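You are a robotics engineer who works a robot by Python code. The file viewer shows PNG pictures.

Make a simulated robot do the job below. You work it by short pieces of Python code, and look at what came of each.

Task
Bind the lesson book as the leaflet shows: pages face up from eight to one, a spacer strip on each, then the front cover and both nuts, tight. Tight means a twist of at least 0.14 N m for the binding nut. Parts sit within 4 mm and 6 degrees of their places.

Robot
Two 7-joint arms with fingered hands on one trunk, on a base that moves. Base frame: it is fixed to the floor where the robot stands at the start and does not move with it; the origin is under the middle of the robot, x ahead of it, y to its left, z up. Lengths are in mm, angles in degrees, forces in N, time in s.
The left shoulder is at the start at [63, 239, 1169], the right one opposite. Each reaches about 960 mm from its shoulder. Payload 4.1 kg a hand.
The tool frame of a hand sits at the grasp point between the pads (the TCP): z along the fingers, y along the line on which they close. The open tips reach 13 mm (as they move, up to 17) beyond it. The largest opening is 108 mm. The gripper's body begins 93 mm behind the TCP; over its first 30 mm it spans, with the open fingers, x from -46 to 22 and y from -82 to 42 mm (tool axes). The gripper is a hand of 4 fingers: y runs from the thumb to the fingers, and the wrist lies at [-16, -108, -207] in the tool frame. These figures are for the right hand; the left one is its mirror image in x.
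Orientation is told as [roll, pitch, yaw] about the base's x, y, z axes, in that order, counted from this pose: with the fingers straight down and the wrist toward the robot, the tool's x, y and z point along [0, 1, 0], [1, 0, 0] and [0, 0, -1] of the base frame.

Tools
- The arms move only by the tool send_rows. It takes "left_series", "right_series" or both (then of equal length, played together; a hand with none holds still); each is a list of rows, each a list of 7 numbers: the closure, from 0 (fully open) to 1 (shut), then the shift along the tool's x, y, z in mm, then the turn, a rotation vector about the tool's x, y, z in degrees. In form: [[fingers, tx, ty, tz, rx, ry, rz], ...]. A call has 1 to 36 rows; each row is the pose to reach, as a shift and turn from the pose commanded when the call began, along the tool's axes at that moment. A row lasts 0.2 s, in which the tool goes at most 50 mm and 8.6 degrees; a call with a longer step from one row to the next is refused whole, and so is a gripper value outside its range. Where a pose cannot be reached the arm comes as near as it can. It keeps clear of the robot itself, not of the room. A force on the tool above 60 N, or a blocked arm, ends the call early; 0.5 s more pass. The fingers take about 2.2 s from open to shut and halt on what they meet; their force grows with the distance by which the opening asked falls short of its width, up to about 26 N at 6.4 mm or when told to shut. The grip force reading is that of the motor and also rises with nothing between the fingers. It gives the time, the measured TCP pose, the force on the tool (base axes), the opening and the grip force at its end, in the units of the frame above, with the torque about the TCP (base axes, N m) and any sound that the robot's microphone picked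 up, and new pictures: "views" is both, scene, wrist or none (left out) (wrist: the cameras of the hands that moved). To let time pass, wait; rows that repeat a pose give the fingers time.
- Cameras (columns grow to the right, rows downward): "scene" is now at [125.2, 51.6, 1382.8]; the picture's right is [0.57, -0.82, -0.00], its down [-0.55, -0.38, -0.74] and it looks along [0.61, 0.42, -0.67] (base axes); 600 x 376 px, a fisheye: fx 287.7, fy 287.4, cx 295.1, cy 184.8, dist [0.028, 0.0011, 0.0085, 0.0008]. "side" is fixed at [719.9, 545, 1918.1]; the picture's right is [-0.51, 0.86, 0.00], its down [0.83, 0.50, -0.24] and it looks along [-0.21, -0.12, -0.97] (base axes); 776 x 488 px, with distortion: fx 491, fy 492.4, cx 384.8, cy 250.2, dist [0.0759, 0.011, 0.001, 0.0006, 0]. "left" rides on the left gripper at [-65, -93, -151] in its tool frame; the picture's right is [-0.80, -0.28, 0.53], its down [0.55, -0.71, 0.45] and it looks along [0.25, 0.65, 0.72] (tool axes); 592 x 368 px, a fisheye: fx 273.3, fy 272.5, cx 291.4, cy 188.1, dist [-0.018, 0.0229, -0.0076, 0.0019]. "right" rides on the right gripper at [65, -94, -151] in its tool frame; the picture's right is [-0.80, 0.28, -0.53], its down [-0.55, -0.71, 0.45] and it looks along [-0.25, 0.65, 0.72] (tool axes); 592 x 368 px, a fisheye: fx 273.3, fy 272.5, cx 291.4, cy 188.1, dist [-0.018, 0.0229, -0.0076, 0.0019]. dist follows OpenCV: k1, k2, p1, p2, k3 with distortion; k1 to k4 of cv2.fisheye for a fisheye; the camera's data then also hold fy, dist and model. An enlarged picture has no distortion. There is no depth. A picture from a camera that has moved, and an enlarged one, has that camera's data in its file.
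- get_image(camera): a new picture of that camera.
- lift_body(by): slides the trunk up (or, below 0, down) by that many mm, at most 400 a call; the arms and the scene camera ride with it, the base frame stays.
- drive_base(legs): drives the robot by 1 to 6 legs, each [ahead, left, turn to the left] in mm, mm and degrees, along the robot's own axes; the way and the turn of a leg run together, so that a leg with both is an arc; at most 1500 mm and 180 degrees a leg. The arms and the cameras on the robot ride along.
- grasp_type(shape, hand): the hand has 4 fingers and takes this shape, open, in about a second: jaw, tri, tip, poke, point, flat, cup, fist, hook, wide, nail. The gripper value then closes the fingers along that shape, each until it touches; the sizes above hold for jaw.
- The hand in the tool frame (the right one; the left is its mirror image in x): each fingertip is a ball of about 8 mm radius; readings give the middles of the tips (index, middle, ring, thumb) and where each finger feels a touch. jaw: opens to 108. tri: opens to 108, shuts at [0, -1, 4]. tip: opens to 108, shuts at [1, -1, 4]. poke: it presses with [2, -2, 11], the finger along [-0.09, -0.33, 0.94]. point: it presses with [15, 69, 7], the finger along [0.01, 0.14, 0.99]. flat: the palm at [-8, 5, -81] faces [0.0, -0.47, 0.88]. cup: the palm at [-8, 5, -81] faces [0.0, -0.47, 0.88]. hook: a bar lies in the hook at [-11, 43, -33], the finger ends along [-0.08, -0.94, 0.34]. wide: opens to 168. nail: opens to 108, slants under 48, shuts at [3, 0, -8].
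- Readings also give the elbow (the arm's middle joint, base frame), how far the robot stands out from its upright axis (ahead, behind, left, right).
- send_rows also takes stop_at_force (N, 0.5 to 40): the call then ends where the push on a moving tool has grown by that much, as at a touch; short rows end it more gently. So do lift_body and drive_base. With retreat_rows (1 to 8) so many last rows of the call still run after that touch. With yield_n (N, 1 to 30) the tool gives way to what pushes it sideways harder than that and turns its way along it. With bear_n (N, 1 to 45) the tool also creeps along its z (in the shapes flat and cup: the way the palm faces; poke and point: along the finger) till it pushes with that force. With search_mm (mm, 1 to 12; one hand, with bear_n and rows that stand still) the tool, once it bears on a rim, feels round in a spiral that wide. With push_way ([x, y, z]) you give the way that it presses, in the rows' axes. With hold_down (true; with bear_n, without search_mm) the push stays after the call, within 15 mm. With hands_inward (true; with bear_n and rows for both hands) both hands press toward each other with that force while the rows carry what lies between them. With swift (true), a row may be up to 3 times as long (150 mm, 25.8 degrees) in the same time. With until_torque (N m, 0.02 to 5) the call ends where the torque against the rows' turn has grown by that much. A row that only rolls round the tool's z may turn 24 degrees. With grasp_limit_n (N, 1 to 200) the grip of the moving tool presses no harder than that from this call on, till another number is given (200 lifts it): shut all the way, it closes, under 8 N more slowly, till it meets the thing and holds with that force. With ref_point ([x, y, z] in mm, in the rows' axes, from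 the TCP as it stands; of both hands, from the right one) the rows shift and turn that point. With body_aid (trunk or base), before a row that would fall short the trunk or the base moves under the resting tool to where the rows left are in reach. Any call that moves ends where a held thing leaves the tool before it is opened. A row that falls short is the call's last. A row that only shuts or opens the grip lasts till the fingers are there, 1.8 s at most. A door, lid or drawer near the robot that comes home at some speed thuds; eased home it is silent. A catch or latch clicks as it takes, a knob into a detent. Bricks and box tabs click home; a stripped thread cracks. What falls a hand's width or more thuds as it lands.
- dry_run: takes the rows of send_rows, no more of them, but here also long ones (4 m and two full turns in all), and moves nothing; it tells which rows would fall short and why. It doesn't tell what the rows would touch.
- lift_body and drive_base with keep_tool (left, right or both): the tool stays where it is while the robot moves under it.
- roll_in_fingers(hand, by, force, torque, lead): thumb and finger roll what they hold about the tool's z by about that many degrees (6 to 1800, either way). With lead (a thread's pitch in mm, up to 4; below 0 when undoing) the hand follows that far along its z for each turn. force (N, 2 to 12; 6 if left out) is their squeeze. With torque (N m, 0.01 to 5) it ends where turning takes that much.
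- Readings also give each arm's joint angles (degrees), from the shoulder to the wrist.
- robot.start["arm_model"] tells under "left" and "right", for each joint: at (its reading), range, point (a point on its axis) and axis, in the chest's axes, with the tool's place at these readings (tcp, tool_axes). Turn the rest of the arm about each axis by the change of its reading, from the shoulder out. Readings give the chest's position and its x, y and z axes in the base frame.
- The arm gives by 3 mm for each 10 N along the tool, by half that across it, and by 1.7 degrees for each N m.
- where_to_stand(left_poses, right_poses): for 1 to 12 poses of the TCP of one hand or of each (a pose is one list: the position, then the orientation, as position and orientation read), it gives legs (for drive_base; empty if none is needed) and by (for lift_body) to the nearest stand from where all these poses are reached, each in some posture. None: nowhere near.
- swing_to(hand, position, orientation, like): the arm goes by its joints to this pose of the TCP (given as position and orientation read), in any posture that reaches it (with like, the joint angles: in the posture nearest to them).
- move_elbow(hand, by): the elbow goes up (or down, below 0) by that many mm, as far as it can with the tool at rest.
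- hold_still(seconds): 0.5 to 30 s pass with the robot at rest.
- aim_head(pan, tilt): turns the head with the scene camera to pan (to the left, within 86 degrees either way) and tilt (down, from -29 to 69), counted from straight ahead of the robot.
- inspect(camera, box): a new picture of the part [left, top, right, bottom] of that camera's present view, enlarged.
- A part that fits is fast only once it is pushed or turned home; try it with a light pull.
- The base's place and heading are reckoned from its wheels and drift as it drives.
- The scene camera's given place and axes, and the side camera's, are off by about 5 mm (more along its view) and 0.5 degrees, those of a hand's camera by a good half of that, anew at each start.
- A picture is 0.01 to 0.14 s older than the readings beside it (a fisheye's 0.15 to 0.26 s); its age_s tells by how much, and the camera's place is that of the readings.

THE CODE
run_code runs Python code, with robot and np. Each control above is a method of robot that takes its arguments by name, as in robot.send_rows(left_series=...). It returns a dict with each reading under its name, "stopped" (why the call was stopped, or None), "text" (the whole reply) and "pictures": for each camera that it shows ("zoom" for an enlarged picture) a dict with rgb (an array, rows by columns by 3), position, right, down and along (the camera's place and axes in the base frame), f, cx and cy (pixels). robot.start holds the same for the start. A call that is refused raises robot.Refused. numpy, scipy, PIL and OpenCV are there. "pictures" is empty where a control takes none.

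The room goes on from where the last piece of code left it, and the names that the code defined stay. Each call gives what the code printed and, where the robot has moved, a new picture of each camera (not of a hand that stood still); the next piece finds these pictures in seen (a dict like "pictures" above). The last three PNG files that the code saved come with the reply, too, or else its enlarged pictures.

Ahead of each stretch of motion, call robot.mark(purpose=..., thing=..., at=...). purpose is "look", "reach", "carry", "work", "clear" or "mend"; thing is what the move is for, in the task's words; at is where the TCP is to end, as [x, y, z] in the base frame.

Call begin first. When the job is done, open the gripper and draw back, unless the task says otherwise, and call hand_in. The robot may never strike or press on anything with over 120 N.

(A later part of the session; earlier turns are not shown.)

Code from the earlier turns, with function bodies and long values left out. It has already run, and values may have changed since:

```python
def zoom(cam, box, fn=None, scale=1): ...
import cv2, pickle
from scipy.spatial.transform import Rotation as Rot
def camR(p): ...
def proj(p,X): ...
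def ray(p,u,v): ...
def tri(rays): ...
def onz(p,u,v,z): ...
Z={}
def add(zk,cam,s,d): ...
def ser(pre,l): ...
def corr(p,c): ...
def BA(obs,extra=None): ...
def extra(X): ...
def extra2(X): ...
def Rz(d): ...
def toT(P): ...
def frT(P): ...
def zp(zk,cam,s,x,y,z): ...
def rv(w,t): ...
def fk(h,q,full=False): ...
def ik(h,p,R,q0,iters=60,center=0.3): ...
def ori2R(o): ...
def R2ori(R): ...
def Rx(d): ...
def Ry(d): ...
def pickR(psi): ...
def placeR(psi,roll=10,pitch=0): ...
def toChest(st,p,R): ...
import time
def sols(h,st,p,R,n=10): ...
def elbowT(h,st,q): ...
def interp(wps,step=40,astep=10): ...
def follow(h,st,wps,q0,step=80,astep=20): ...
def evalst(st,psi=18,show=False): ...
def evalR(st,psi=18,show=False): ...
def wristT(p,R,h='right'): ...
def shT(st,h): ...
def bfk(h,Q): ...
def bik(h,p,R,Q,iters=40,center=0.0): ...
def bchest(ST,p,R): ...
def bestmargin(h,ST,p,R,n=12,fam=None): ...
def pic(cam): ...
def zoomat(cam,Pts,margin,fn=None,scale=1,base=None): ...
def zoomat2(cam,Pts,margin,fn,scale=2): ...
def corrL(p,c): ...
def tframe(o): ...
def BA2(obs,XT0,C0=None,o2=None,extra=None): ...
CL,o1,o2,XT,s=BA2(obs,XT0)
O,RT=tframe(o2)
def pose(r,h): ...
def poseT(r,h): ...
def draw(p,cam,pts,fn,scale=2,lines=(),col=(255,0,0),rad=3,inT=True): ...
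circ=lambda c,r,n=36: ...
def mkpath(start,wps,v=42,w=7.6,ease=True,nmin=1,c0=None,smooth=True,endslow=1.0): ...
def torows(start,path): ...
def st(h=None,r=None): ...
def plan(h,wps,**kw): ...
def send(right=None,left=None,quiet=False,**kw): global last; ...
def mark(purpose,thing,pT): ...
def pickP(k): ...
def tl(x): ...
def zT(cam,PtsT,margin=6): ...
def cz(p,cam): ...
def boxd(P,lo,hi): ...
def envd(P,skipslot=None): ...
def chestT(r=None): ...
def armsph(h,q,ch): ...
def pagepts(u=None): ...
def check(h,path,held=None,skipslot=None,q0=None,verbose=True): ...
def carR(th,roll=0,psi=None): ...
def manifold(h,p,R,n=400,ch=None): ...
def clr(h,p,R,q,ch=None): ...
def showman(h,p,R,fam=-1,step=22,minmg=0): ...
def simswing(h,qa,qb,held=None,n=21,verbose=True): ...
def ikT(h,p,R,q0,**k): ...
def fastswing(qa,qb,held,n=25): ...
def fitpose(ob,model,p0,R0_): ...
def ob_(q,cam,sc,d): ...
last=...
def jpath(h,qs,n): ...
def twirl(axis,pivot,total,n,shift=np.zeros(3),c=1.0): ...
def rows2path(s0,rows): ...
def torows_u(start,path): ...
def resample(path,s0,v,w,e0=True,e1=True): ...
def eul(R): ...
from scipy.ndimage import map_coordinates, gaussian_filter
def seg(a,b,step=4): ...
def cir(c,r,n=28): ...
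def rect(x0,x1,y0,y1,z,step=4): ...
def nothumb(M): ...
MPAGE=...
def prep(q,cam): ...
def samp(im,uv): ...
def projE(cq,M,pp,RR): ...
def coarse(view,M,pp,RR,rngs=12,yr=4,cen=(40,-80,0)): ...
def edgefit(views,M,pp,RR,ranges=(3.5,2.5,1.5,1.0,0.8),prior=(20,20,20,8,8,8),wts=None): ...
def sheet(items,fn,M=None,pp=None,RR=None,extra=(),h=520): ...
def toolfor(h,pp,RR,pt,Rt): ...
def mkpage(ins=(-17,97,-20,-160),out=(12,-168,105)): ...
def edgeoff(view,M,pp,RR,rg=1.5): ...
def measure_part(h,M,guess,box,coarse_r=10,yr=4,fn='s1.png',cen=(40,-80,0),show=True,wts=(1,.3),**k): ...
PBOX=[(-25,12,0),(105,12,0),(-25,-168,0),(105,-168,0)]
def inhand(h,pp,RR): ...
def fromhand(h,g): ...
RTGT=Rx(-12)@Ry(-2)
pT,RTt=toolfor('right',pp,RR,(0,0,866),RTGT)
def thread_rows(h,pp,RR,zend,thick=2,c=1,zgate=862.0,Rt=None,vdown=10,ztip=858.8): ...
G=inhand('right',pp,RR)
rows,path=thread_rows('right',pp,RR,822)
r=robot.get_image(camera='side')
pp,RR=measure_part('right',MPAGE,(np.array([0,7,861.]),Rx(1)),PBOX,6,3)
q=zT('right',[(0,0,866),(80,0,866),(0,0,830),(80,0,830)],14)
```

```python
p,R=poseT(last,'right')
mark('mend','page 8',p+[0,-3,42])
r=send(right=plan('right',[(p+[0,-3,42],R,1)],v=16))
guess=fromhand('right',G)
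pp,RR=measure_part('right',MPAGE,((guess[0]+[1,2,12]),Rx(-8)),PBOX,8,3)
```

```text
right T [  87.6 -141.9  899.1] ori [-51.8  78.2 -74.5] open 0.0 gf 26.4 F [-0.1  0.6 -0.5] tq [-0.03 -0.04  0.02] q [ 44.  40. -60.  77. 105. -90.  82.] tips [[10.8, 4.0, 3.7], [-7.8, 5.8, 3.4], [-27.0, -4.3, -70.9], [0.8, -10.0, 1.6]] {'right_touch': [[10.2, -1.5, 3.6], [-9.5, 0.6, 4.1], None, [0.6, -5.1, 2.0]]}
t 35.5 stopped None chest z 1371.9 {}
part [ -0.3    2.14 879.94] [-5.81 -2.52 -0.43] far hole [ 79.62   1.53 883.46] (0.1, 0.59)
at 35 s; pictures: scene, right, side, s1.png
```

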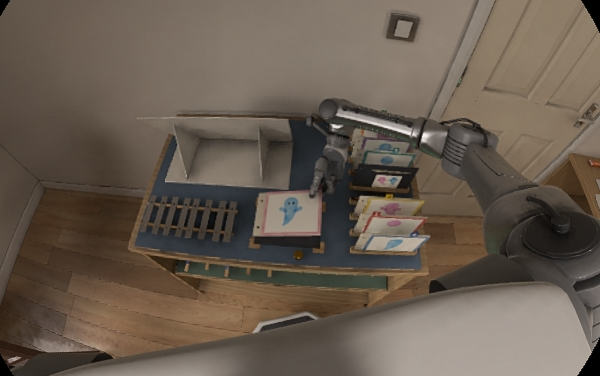

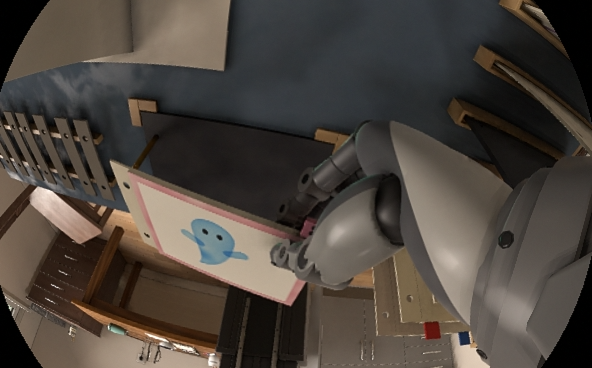

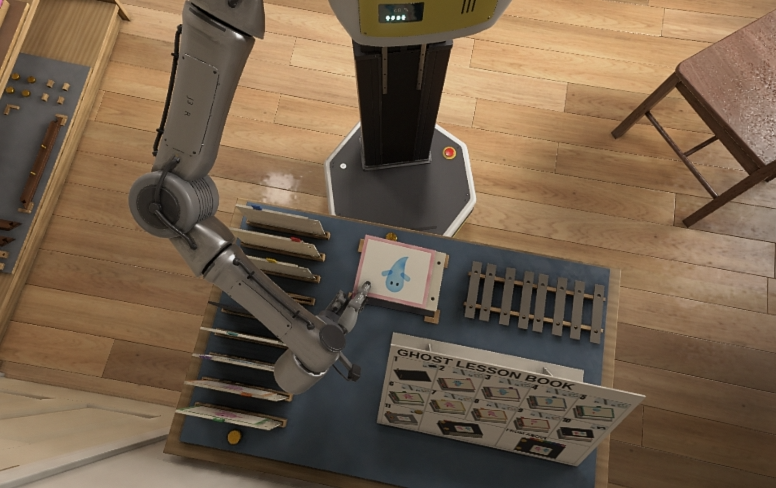

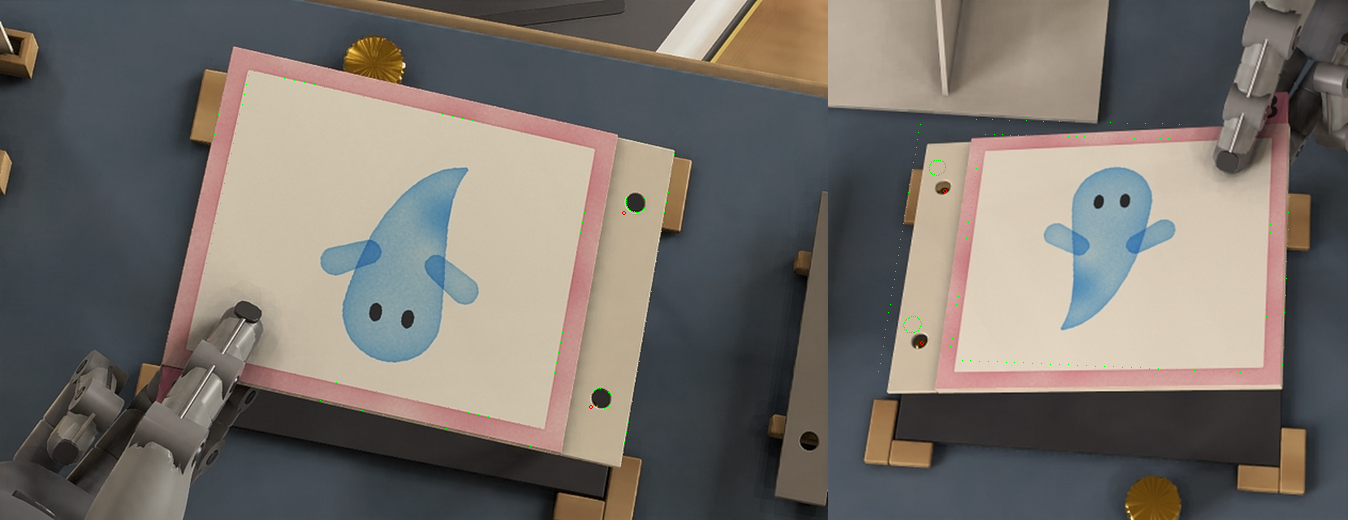

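```python
def ortho(cq,img,a0,a1,b0,b1,z,res=0.25):
    A,B=np.meshgrid(np.arange(a1,a0,-res),np.arange(b1,b0,-res),indexing='ij')
    uv=proj(cq,frT(np.c_[A.ravel(),B.ravel(),np.full(A.size,z)])).reshape(*A.shape,2).astype(np.float32)
    return cv2.remap(img,uv[...,0],uv[...,1],cv2.INTER_CUBIC)
def woodmask(im):
    f=im.astype(np.float32)+4; return np.clip((f[...,0]-f[...,2])/(f[...,0]+f[...,2]),0,0.25)
REFP=[(-46,-27,-14,33),(-46,-27,-189,-142)]
def register(q):
    cq=cz(q,'scene'); ref=cz(Z['sc2_jig'],'scene'); out=[]
    for a0,a1,b0,b1 in REFP:
        T=woodmask(ortho(ref,Z['sc2_jig']['rgb'],a0,a1,b0,b1,804.6)); I=woodmask(ortho(cq,q['rgb'],a0-5,a1+5,b0-5,b1+5,804.6))
        m=cv2.matchTemplate(I,T,cv2.TM_CCOEFF_NORMED); i,j=np.unravel_index(m.argmax(),m.shape)
        if m.max()>0.7 and 0<i<40 and 0<j<40:
            pk=lambda x,y,z:0.5*(x-z)/(x-2*y+z)
            out.append([-(i+pk(*m[i-1:i+2,j])-20)*.25,-(j+pk(*m[i,j-1:j+2])-20)*.25])
    d=np.mean(out,0) if out else np.zeros(2)
    q=dict(q); q['position']=q['position']-RT@np.r_[d,0]; return q,np.round(out,2).tolist()
def gradimg(im,s=1.5):
    G=np.sqrt((np.gradient(im,axis=0)**2+np.gradient(im,axis=1)**2).sum(2)); return gaussian_filter(np.minimum(G,0.03),s)
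def coarse_z(views,M,pp,RR,dzr=16,rolls=np.arange(-8,8.1,1.5),pitches=np.arange(-6,6.1,1.5)):
    # slide along the side camera's rays, tilt; score in both views
    cs=toT(views[0][0]['position']); Gs=[gradimg(v[1],2.0) for v in views]; best=(-1,)
    K=np.array([(0,0,0),(80,0,0),(40,min(M[:,1].min(),-1),0.)]); Kw=K@RR.T+pp; dirs=(Kw-cs)/(Kw-cs)[:,2:3]
    for dz in np.arange(-dzr,dzr+.1,1.5):
        for ro in rolls:
            for pi in pitches:
                D=Kw+dirs*(dz+K[:,1]*np.radians(ro)-K[:,0]*np.radians(pi))[:,None]
                x=D[1]-D[0]; x/=np.linalg.norm(x); y=(D[0]+D[1])/2-D[2]; y-=x*(x@y); y/=np.linalg.norm(y); R2=np.c_[x,y,np.cross(x,y)]
                if K[2,1]>-30: R2=Rz(eul(R2)[2])@Ry(eul(R2)[1])@Rx(eul(RR)[0])
                p2=(D[0]+D[1])/2-40*x; Pw=frT(M[::2,:3]@R2.T+p2); sc=0
                for (cq,im),G_ in zip(views,Gs):
                    uv=proj(cq,Pw); sc+=map_coordinates(G_,[uv[:,1],uv[:,0]],order=1,mode='nearest').mean()
                if sc>best[0]: best=(sc,p2,R2)
    return best[1:]
JIGC=[(-46,33,804),(-46,-189,804)]
def measure_part(M,guess,box,coarse_r=10,yr=4,dzr=14,fn='s1.png',cen=(40,-80,0),show=True,wts=(1,.6),rolls=np.arange(-7.5,7.6,1.5),**k):
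    pp,RR=guess; pts=np.array(box,float)@RR.T+pp
    qd=zT('side',pts,9); qs,reg=register(zT('scene',np.r_[pts,JIGC],5)); items=[(qd,'side'),(qs,'scene')]; views=[prep(*x) for x in items]
    if coarse_r:
        pp,RR=coarse(views[0],M,pp,RR,coarse_r,yr,cen)
        pp,RR,_=edgefit(views[:1],M,pp,RR,ranges=(3,2,1.2),prior=(20,20,3,3,3,8))
    if dzr: pp,RR=coarse_z(views,M,pp,RR,dzr,rolls)
    pp,RR,qual=edgefit(views,M,pp,RR,wts=wts,ranges=(2.5,1.5,1.0,0.8),**k)
    print('part',pp.round(2),eul(RR).round(2),'far hole',(pp+80*RR[:,0]).round(2),qual,'reg',reg)
    if show: sheet(items,fn,M,pp,RR,[XT['pN'],XT['pF']])
    return pp,RR
t0=time.time()
pp,RR=measure_part(MPAGE,((guess[0]+[1,2,12]),Rx(-8)),PBOX,8,3); print(time.time()-t0)
```

```text
part [ -0.03   2.03 880.88] [-5.99 -2.73 -0.39] far hole [ 79.88   1.48 884.7 ] (0.1, 0.59) reg [[0.42, 0.64], [0.79, 0.57]]
3.7806437015533447
at 35 s; pictures: s1.png
```

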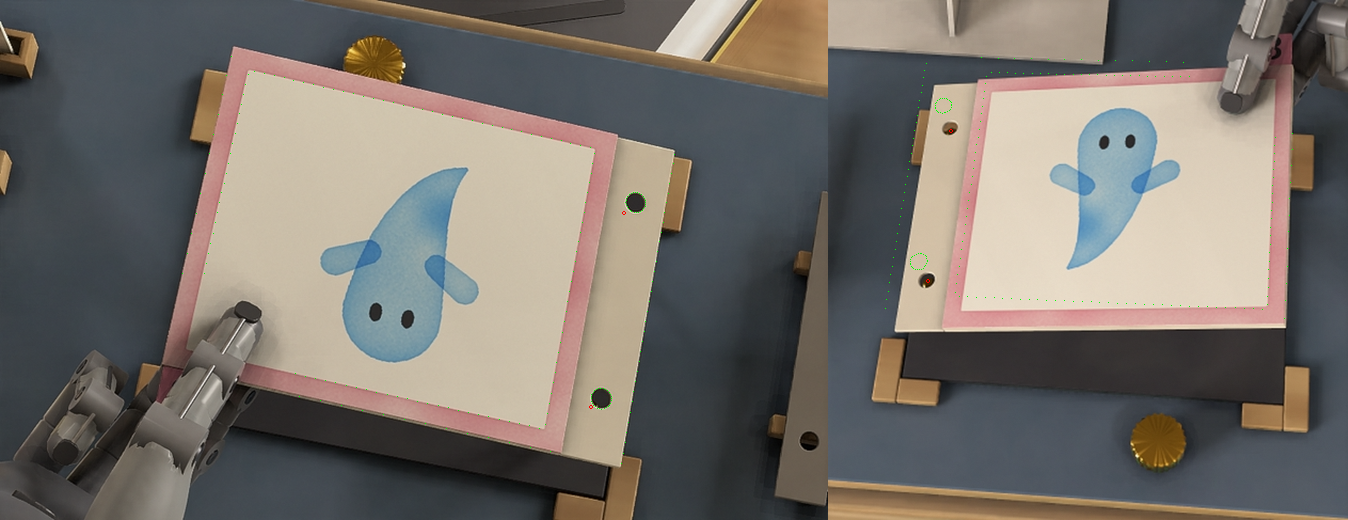

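```python
last=robot.hold_still(seconds=0.5); st('right')
pp,RR=measure_part(MPAGE,(pp,RR),PBOX,4,2)
```

```text
right T [  87.7 -141.3  899.3] ori [-51.8  78.3 -74.4] open 2.4 gf 26.1 F [ 0.1  0.9 -0.2] tq [ 0.04 -0.01  0.01] q [ 44.  40. -60.  77. 105. -90.  82.] tips [[5.9, 5.6, 4.0], [-12.9, 3.5, 2.6], [-27.0, -4.3, -70.9], [0.8, -10.0, 1.6]] {'right_touch': [[7.3, 0.6, 3.8], [-12.4, -0.8, 3.1], None, [0.3, -5.0, 2.8]]}
t 36.0 stopped None chest z 1372.0 {}
part [ -6.85  -2.43 870.23] [-10.99  11.66  -1.  ] far hole [ 71.49  -3.8  854.07] (0.15, 0.45) reg [[0.3, 0.89], [0.73, 0.83]]
at 36 s; pictures: scene, side, s1.png
```

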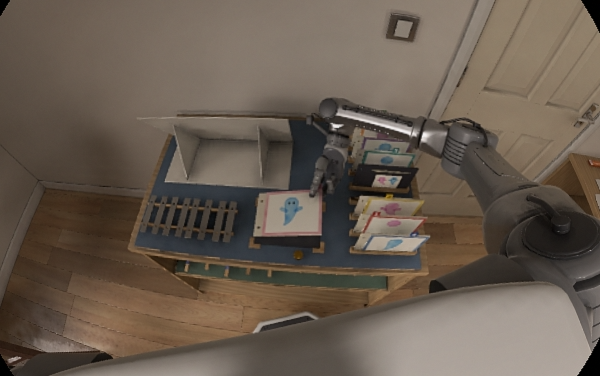

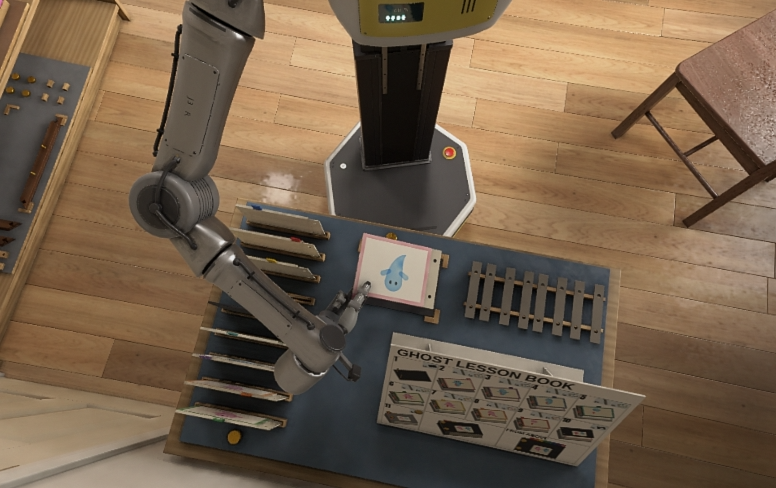

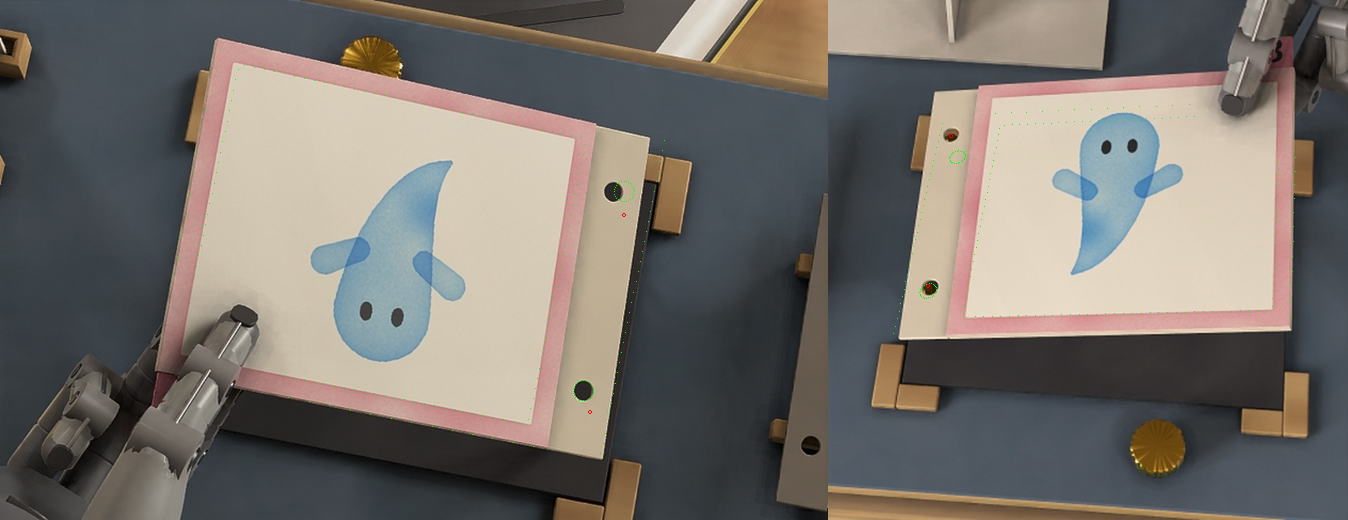

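```python
ims=[]
for i in range(4):
    last=robot.hold_still(seconds=0.5)
    print(last['time_s'],last['right_opening'],last['right_gripper_force'],last['right_fingertips'],last['right_touch'],last['right_ft_torque'],last['right_position'])
    q=zT('side',[(-30,20,875),(110,20,875),(-30,-175,895),(110,-175,895)],4); ims.append((q,'side'))
sheet(ims[:2],'s1.png',extra=[XT['pN'],XT['pF']],h=400); sheet(ims[2:],'s2.png',extra=[XT['pN'],XT['pF']],h=400)
```

```text
36.5 0.9 26.4 [[7.4, 4.7, 3.7], [-8.6, 3.5, 2.7], [-27.0, -4.3, -70.9], [0.8, -10.0, 1.6]] [[8.5, 0.5, 3.2], [-8.7, -0.4, 3.4], None, [1.0, -4.6, 1.4]] [-0.03, -0.03, -0.01] [599.1, 423.4, 899.0]
37.0 2.4 26.4 [[9.3, 5.0, 4.2], [-14.7, 4.1, 2.7], [-27.0, -4.3, -70.9], [0.8, -10.0, 1.6]] [[9.8, 1.1, 3.4], [-14.7, -1.3, 3.4], None, [-0.3, -5.3, 2.2]] [0.02, 0.02, 0.01] [599.0, 423.5, 899.0]
37.5 1.3 26.2 [[9.3, 5.0, 4.2], [-11.2, 4.7, 3.2], [-27.0, -4.3, -70.9], [0.8, -10.0, 1.6]] [[10.1, 0.5, 3.5], [-10.6, 0.1, 3.1], None, [1.1, -5.1, 1.9]] [-0.02, -0.02, 0.0] [599.1, 423.6, 899.0]
38.0 0.2 26.5 [[9.3, 5.0, 4.2], [-8.1, 4.9, 3.2], [-27.0, -4.3, -70.9], [0.8, -10.0, 1.6]] [[9.8, 0.6, 4.8], [-8.3, 1.0, 3.6], None, [1.5, -5.1, 1.9]] [0.01, -0.04, 0.0] [599.1, 423.6, 899.0]
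at 38 s; pictures: scene, side, s1.png, s2.png
```

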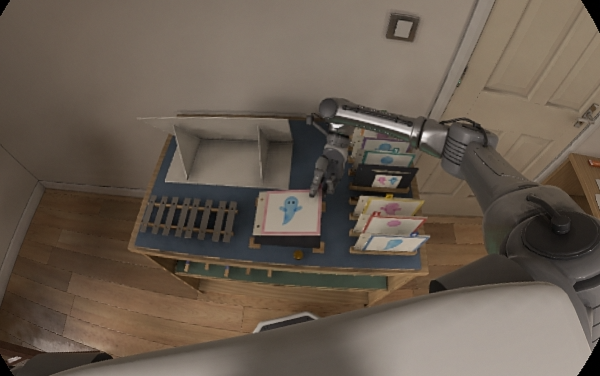

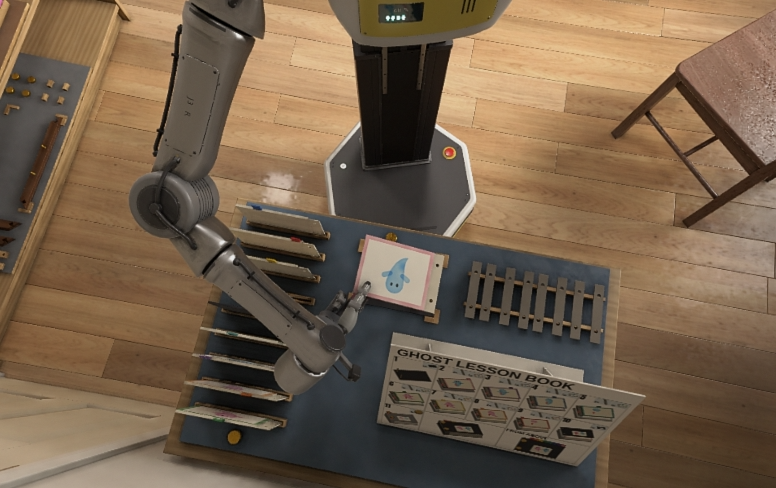

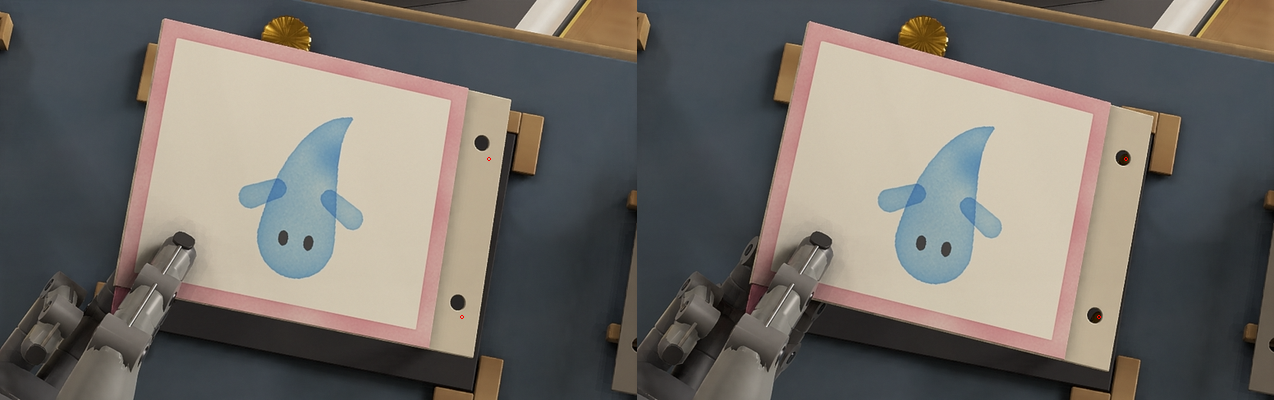

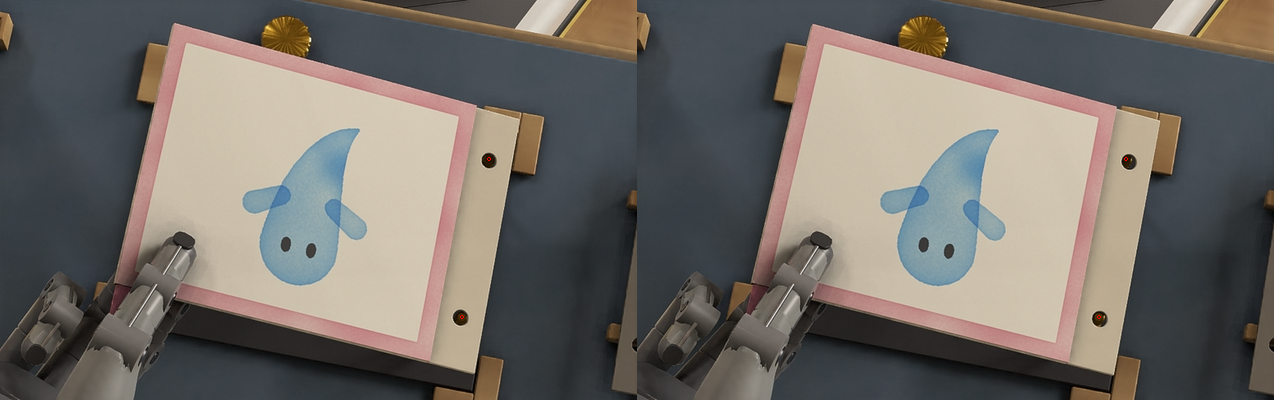

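```python
def samp_(n,dt=0.5,pics=True):
    global last
    ims=[]
    for i in range(n):
        last=robot.hold_still(seconds=dt)
        print(last['time_s'],last['right_opening'],last['right_gripper_force'],last['right_fingertips'],last.get('right_touch'),last['right_ft_torque'])
        if pics: ims.append((zT('side',[(-30,20,875),(110,20,875),(-30,-175,895),(110,-175,895)],4),'side'))
    if pics: sheet(ims,'s1.png',extra=[XT['pN'],XT['pF']],h=320)
r=send(right=[[1,0,0,0,0,0,0]]*2,grasp_limit_n=15)
samp_(3)
```

```text
right T [  87.7 -141.6  899. ] ori [-51.9  78.3 -74.7] open 1.6 gf 15.6 F [ 0.1 -1.2  0.3] tq [-0.02 -0.02  0.01] q [ 44.  40. -60.  77. 105. -90.  82.] tips [[9.1, 6.0, 4.6], [-9.5, 5.1, 4.4], [-27.0, -4.3, -70.9], [0.8, -10.0, 1.6]] {'right_touch': [[8.5, 1.7, 5.5], [-8.3, -0.5, 3.9], None, [0.4, -5.0, 2.2]]}
t 38.9 stopped None chest z 1371.9 {}
39.4 1.1 15.0 [[9.1, 6.0, 4.6], [-9.5, 5.1, 4.4], [-27.0, -4.3, -70.9], [1.2, -9.7, 2.8]] [[8.6, 0.4, 4.0], [-7.9, 0.3, 4.3], None, [1.0, -4.5, 3.0]] [-0.04, -0.03, -0.02]
39.9 1.0 14.7 [[9.1, 6.0, 4.6], [-8.5, 6.2, 3.7], [-27.0, -4.3, -70.9], [1.2, -9.7, 2.8]] [[9.8, 1.5, 4.1], [-7.2, 0.2, 4.3], None, [1.4, -5.6, 3.3]] [0.0, -0.09, 0.04]
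40.4 1.0 15.0 [[9.1, 6.0, 4.6], [-8.5, 6.2, 3.7], [-27.0, -4.3, -70.9], [1.2, -9.7, 2.8]] [[8.8, 0.8, 3.4], [-8.2, -0.5, 3.8], None, [0.8, -5.3, 2.9]] [0.02, -0.06, 0.01]
at 40 s; pictures: scene, side, s1.png
```

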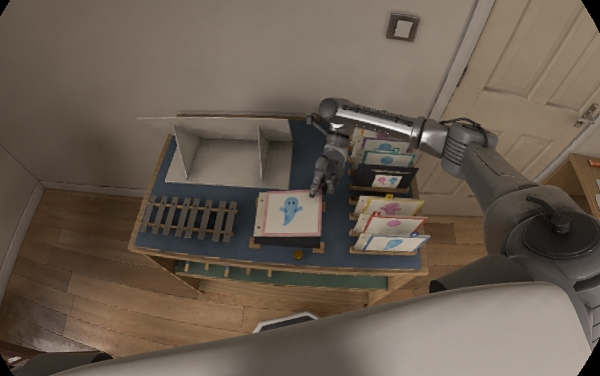

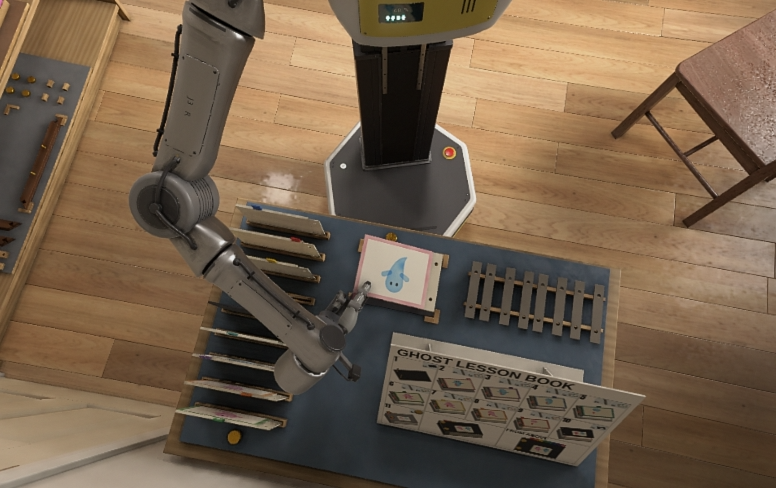

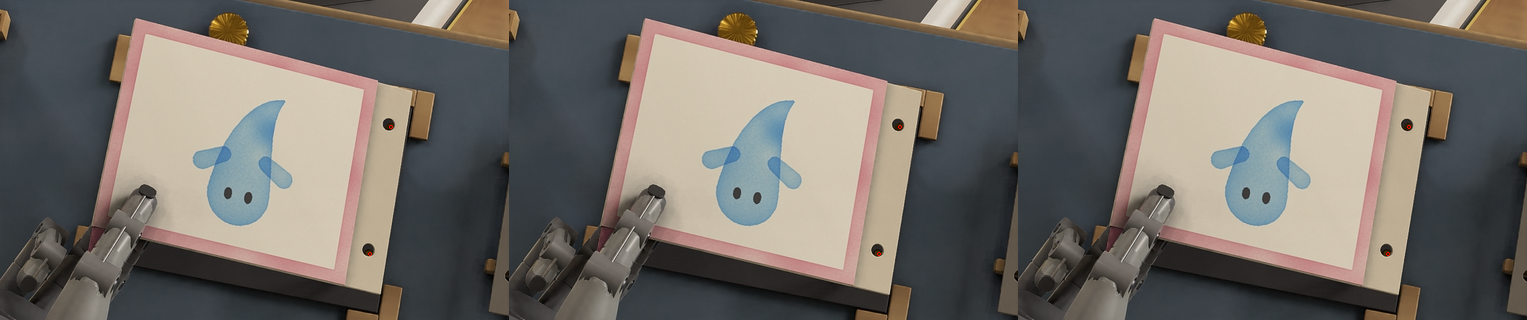

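```python
pp,RR=measure_part(MPAGE,(np.array([0,0,866.]),Rx(-12)@Ry(-2)),PBOX,5,2,dzr=9)
q=zT('right',[(0,0,866),(80,0,866),(0,0,845),(80,0,845)],10); draw(q,'right',[XT['pN'],XT['pF'],pp,pp+80*RR[:,0]],'s2.png',1.2)
```

```text
part [ -0.86  -1.94 862.74] [-12.73  -3.44   0.3 ] far hole [ 79.    -1.52 867.54] (0.12, 0.94) reg [[0.33, 0.86], [0.73, 0.83]]
at 40 s; pictures: s1.png, s2.png
```

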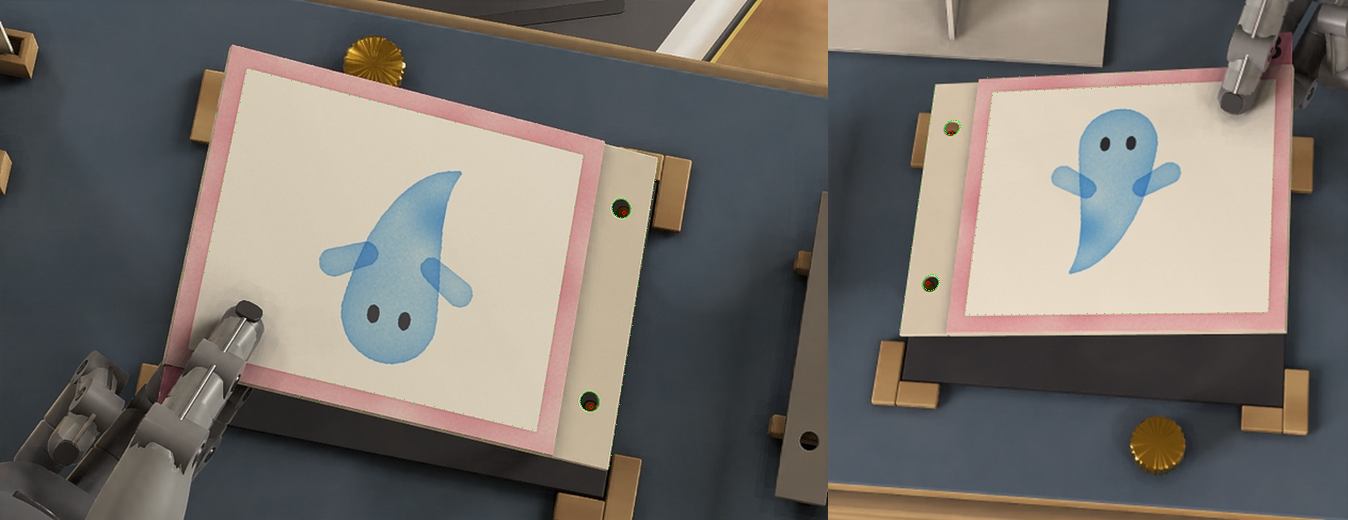

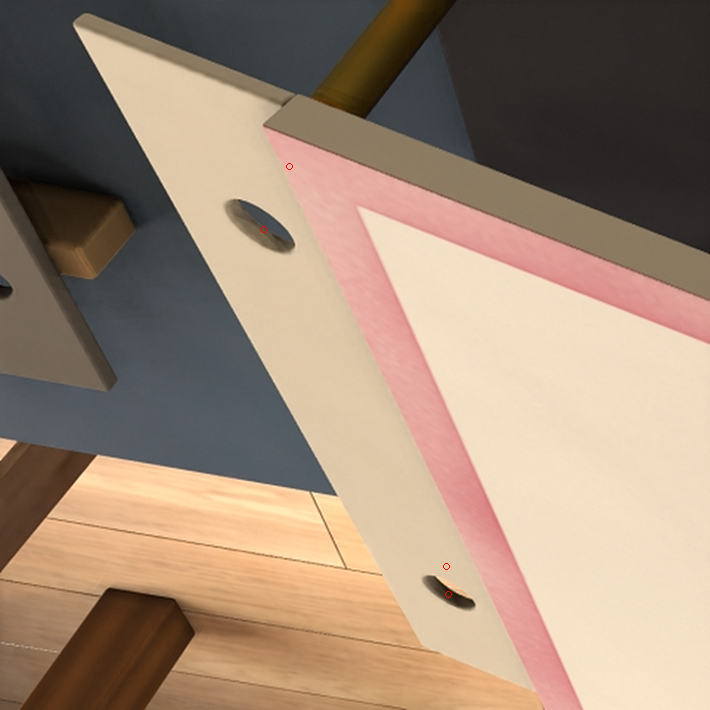

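```python
def still(rows,n=1): return rows+[list(rows[-1]) for i in range(n)]
G=inhand('right',pp,RR)
e=eul(RR); Rt=Rot.from_euler('xyz',[e[0],-2,0],degrees=True).as_matrix()
pT,RTt=toolfor('right',pp,RR,(0,0,863),Rt); s=poseT(last,'right')
mark('carry','page 8',pT-[0,0,40])
rows=torows(s,[(pT,RTt,1),(pT-[0,0,2],RTt,1),(pT-[0,0,5],RTt,1)])
r=send(right=still(rows,2)); print('aim',pT-[0,0,5])
pp,RR=measure_part(MPAGE,fromhand('right',G),PBOX,3,1,dzr=6)
q=zT('right',[(0,0,866),(80,0,866),(0,0,845),(80,0,845)],10); draw(q,'right',[XT['pN'],XT['pF']],'s2.png',1.2)
```

```text
right T [  88.4 -138.6  892. ] ori [-58.7  78.6 -81.4] open 1.0 gf 14.7 F [-0.1 -0.1 -0.2] tq [-0.03 -0.04  0.01] q [ 44.  38. -60.  74. 106. -91.  80.] tips [[9.1, 6.0, 4.6], [-8.5, 6.2, 3.7], [-27.0, -4.3, -70.9], [1.2, -9.7, 2.8]] {'right_touch': [[9.2, 0.6, 4.0], [-8.2, 0.0, 3.8], None, [0.4, -5.1, 2.9]]}
t 41.9 stopped None chest z 1371.9 {}
aim [  88.74 -140.09  892.04]
part [ -0.45   0.4  856.88] [-13.01  -2.29   0.22] far hole [ 79.49   0.7  860.09] (0.1, 0.95) reg [[0.32, 0.86], [0.75, 0.83]]
at 42 s; pictures: scene, right, side, s1.png, s2.png
```

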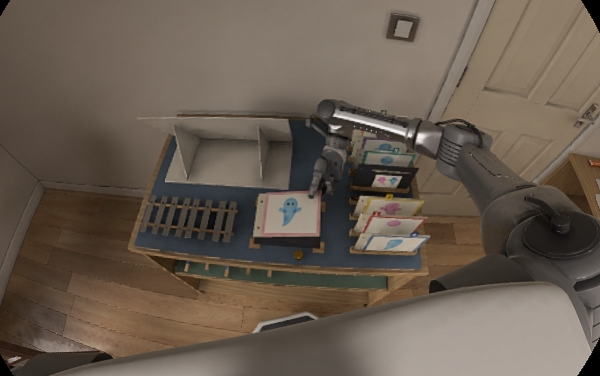

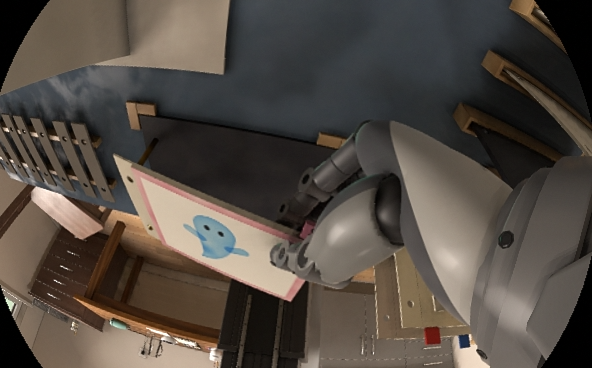

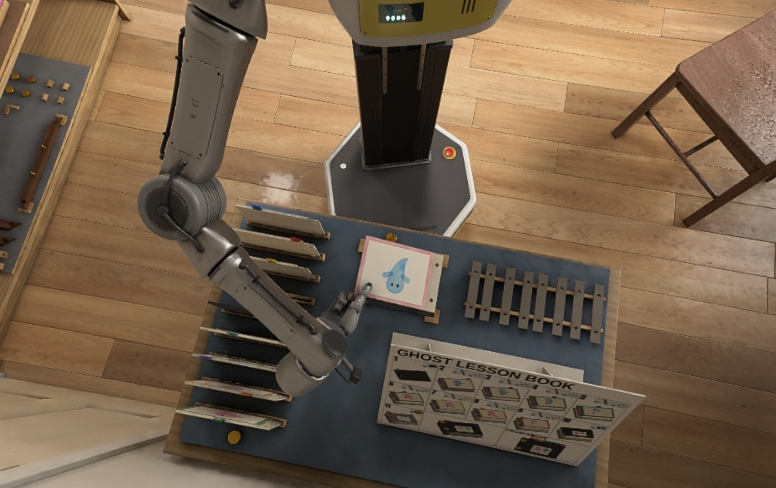

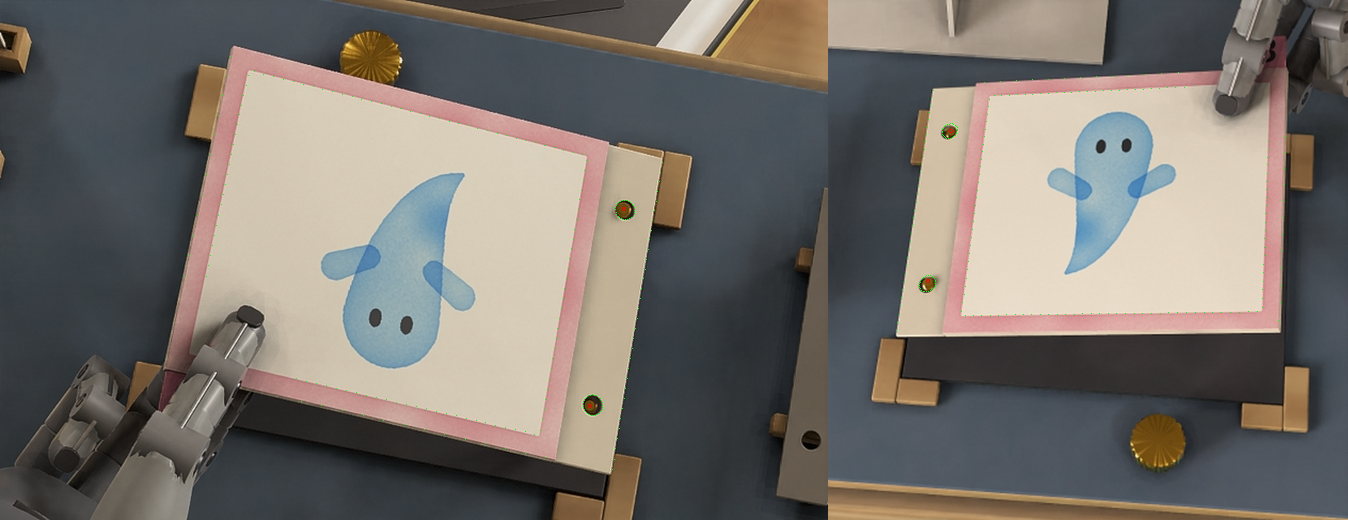

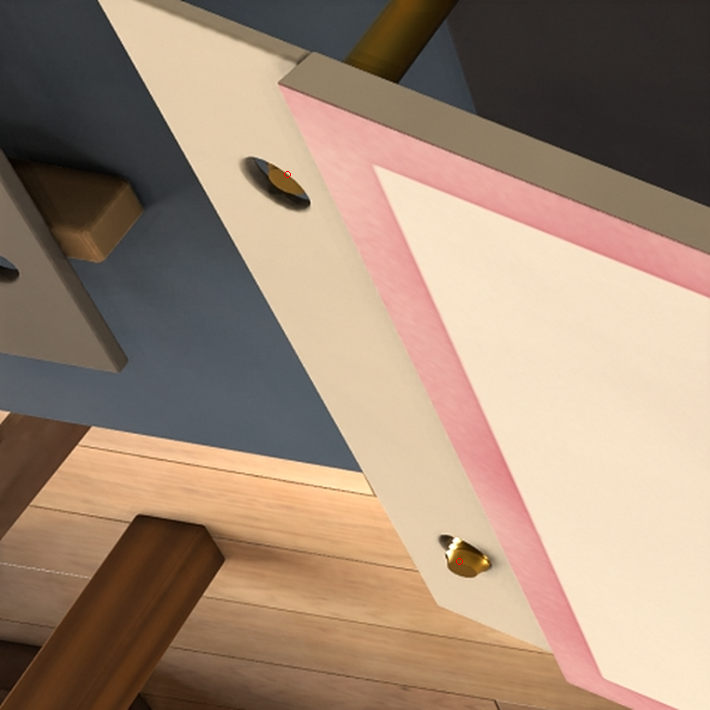

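```python
G=inhand('right',pp,RR); s=poseT(last,'right'); p,R=s
path=[(p+[.45,-.6,-dz],R,1) for dz in(3,8,15,23,30,34,35)]
check('right',path[-1:])
r=send(right=still(torows(s,path),1),stop_at_force=6); print('expected',fromhand('right',G)[0])
pp,RR=measure_part(MPAGE,fromhand('right',G),PBOX,3,1,dzr=12)
```

```text
0 [  89. -139.  857.] [ 45.  34. -63.  65. 105. -90.  75.] err 0.0 hand 14 ('stack', 6) held 99 
right T [  88.2 -140.5  857.3] ori [-58.7  78.6 -81.4] open 1.2 gf 15.2 F [-0.5  0.5 -1.6] tq [-0.   -0.06  0.01] q [ 44.  35. -61.  66. 104. -91.  76.] tips [[9.1, 6.0, 4.6], [-9.2, 4.7, 4.7], [-27.0, -4.3, -70.9], [0.8, -11.0, 3.3]] {'right_touch': [[9.1, 0.7, 3.7], [-7.7, -0.1, 3.9], None, [1.2, -4.2, 2.0]]}
t 44.3 stopped None chest z 1371.9 {}
expected [ -0.58  -1.47 822.18]
part [  0.19  -0.05 822.62] [-12.67  -1.92   0.11] far hole [ 80.14   0.11 825.3 ] (0.1, 0.92) reg [[0.36, 0.83], [0.77, 0.8]]
at 44 s; pictures: scene, right, side, s1.png
```

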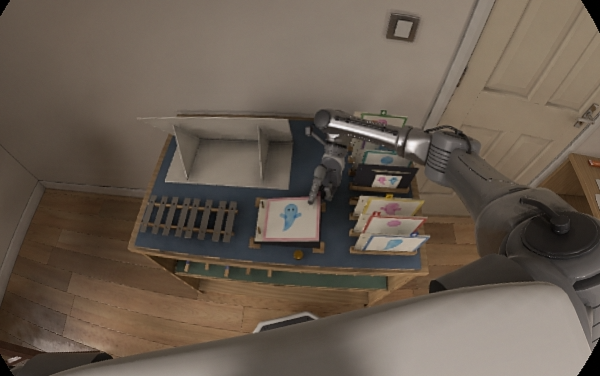

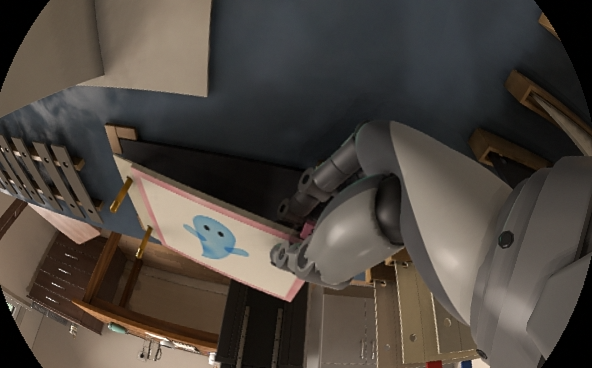

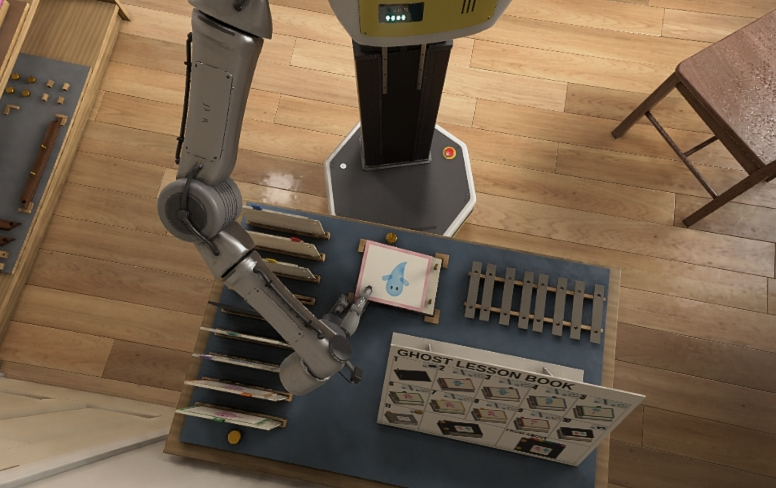

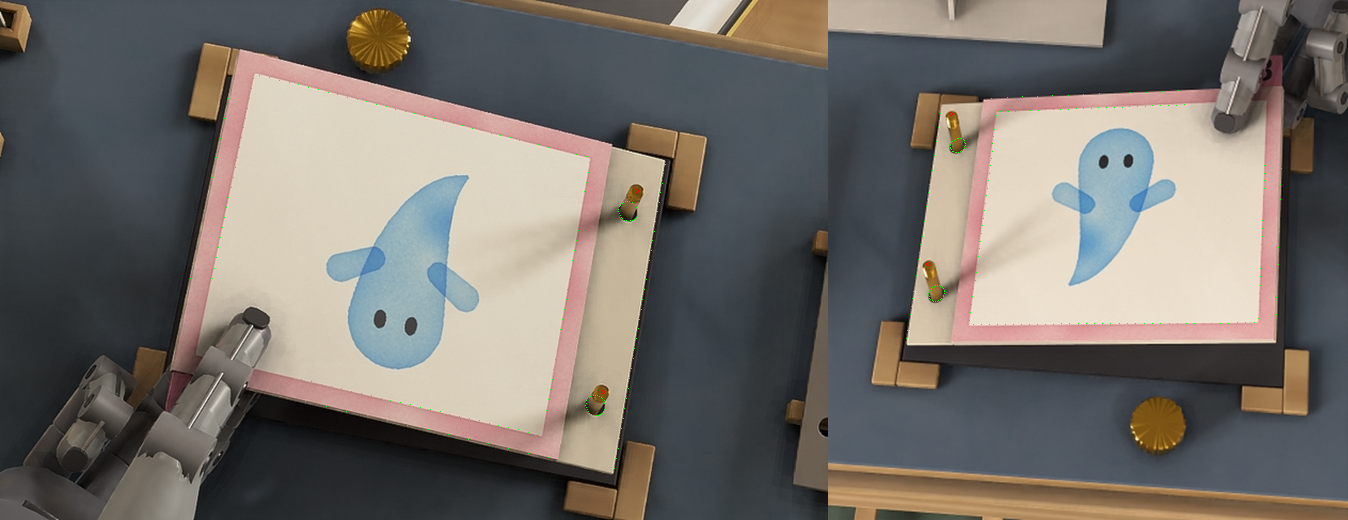

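```python
s=poseT(last,'right'); p,R=s
mark('clear','page 8',p+[52,0,4])
path=[(p,R,.86)]+[(p+[d,0,z],R,.84) for d,z in((6,0),(17,0),(30,0),(43,1),(52,4))]
check('right',path[-2:])
r=send(right=still(torows(s,path),1)); print([l for l in r['text'].split('\n') if 'ound' in l or 'hear' in l])
pp,RR=measure_part(MPAGE,(np.array([0,0,807.]),np.eye(3)),PBOX,3,1,dzr=9)
```

```text
0 [ 131. -140.  858.] [ 49.  29. -62.  49. 104. -95.  67.] err 0.0 hand 19 ('pg2', 22) held 99 
1 [ 140. -140.  861.] [ 51.  27. -63.  44. 105. -96.  65.] err 0.0 hand 19 ('pg2', 22) held 99 
right T [ 139.8 -139.6  861.6] ori [-58.9  78.8 -81.6] open 19.5 gf 0.1 F [-0.6  0.2  0.1] tq [-0.01  0.    0.  ] q [ 50.  28. -60.  46. 103. -96.  65.] tips [[9.4, 15.5, 4.1], [-9.7, 15.2, 4.1], [-27.0, -7.4, -59.9], [0.0, -16.7, 3.4]] {}
t 46.9 stopped None chest z 1372.0 {}
[]
part [  0.44  -0.78 808.21] [0.17 0.09 0.93] far hole [ 80.43   0.52 808.09] (0.09, 0.94) reg [[0.41, 0.85], [0.82, 0.86]]
at 47 s; pictures: scene, right, side, s1.png
```

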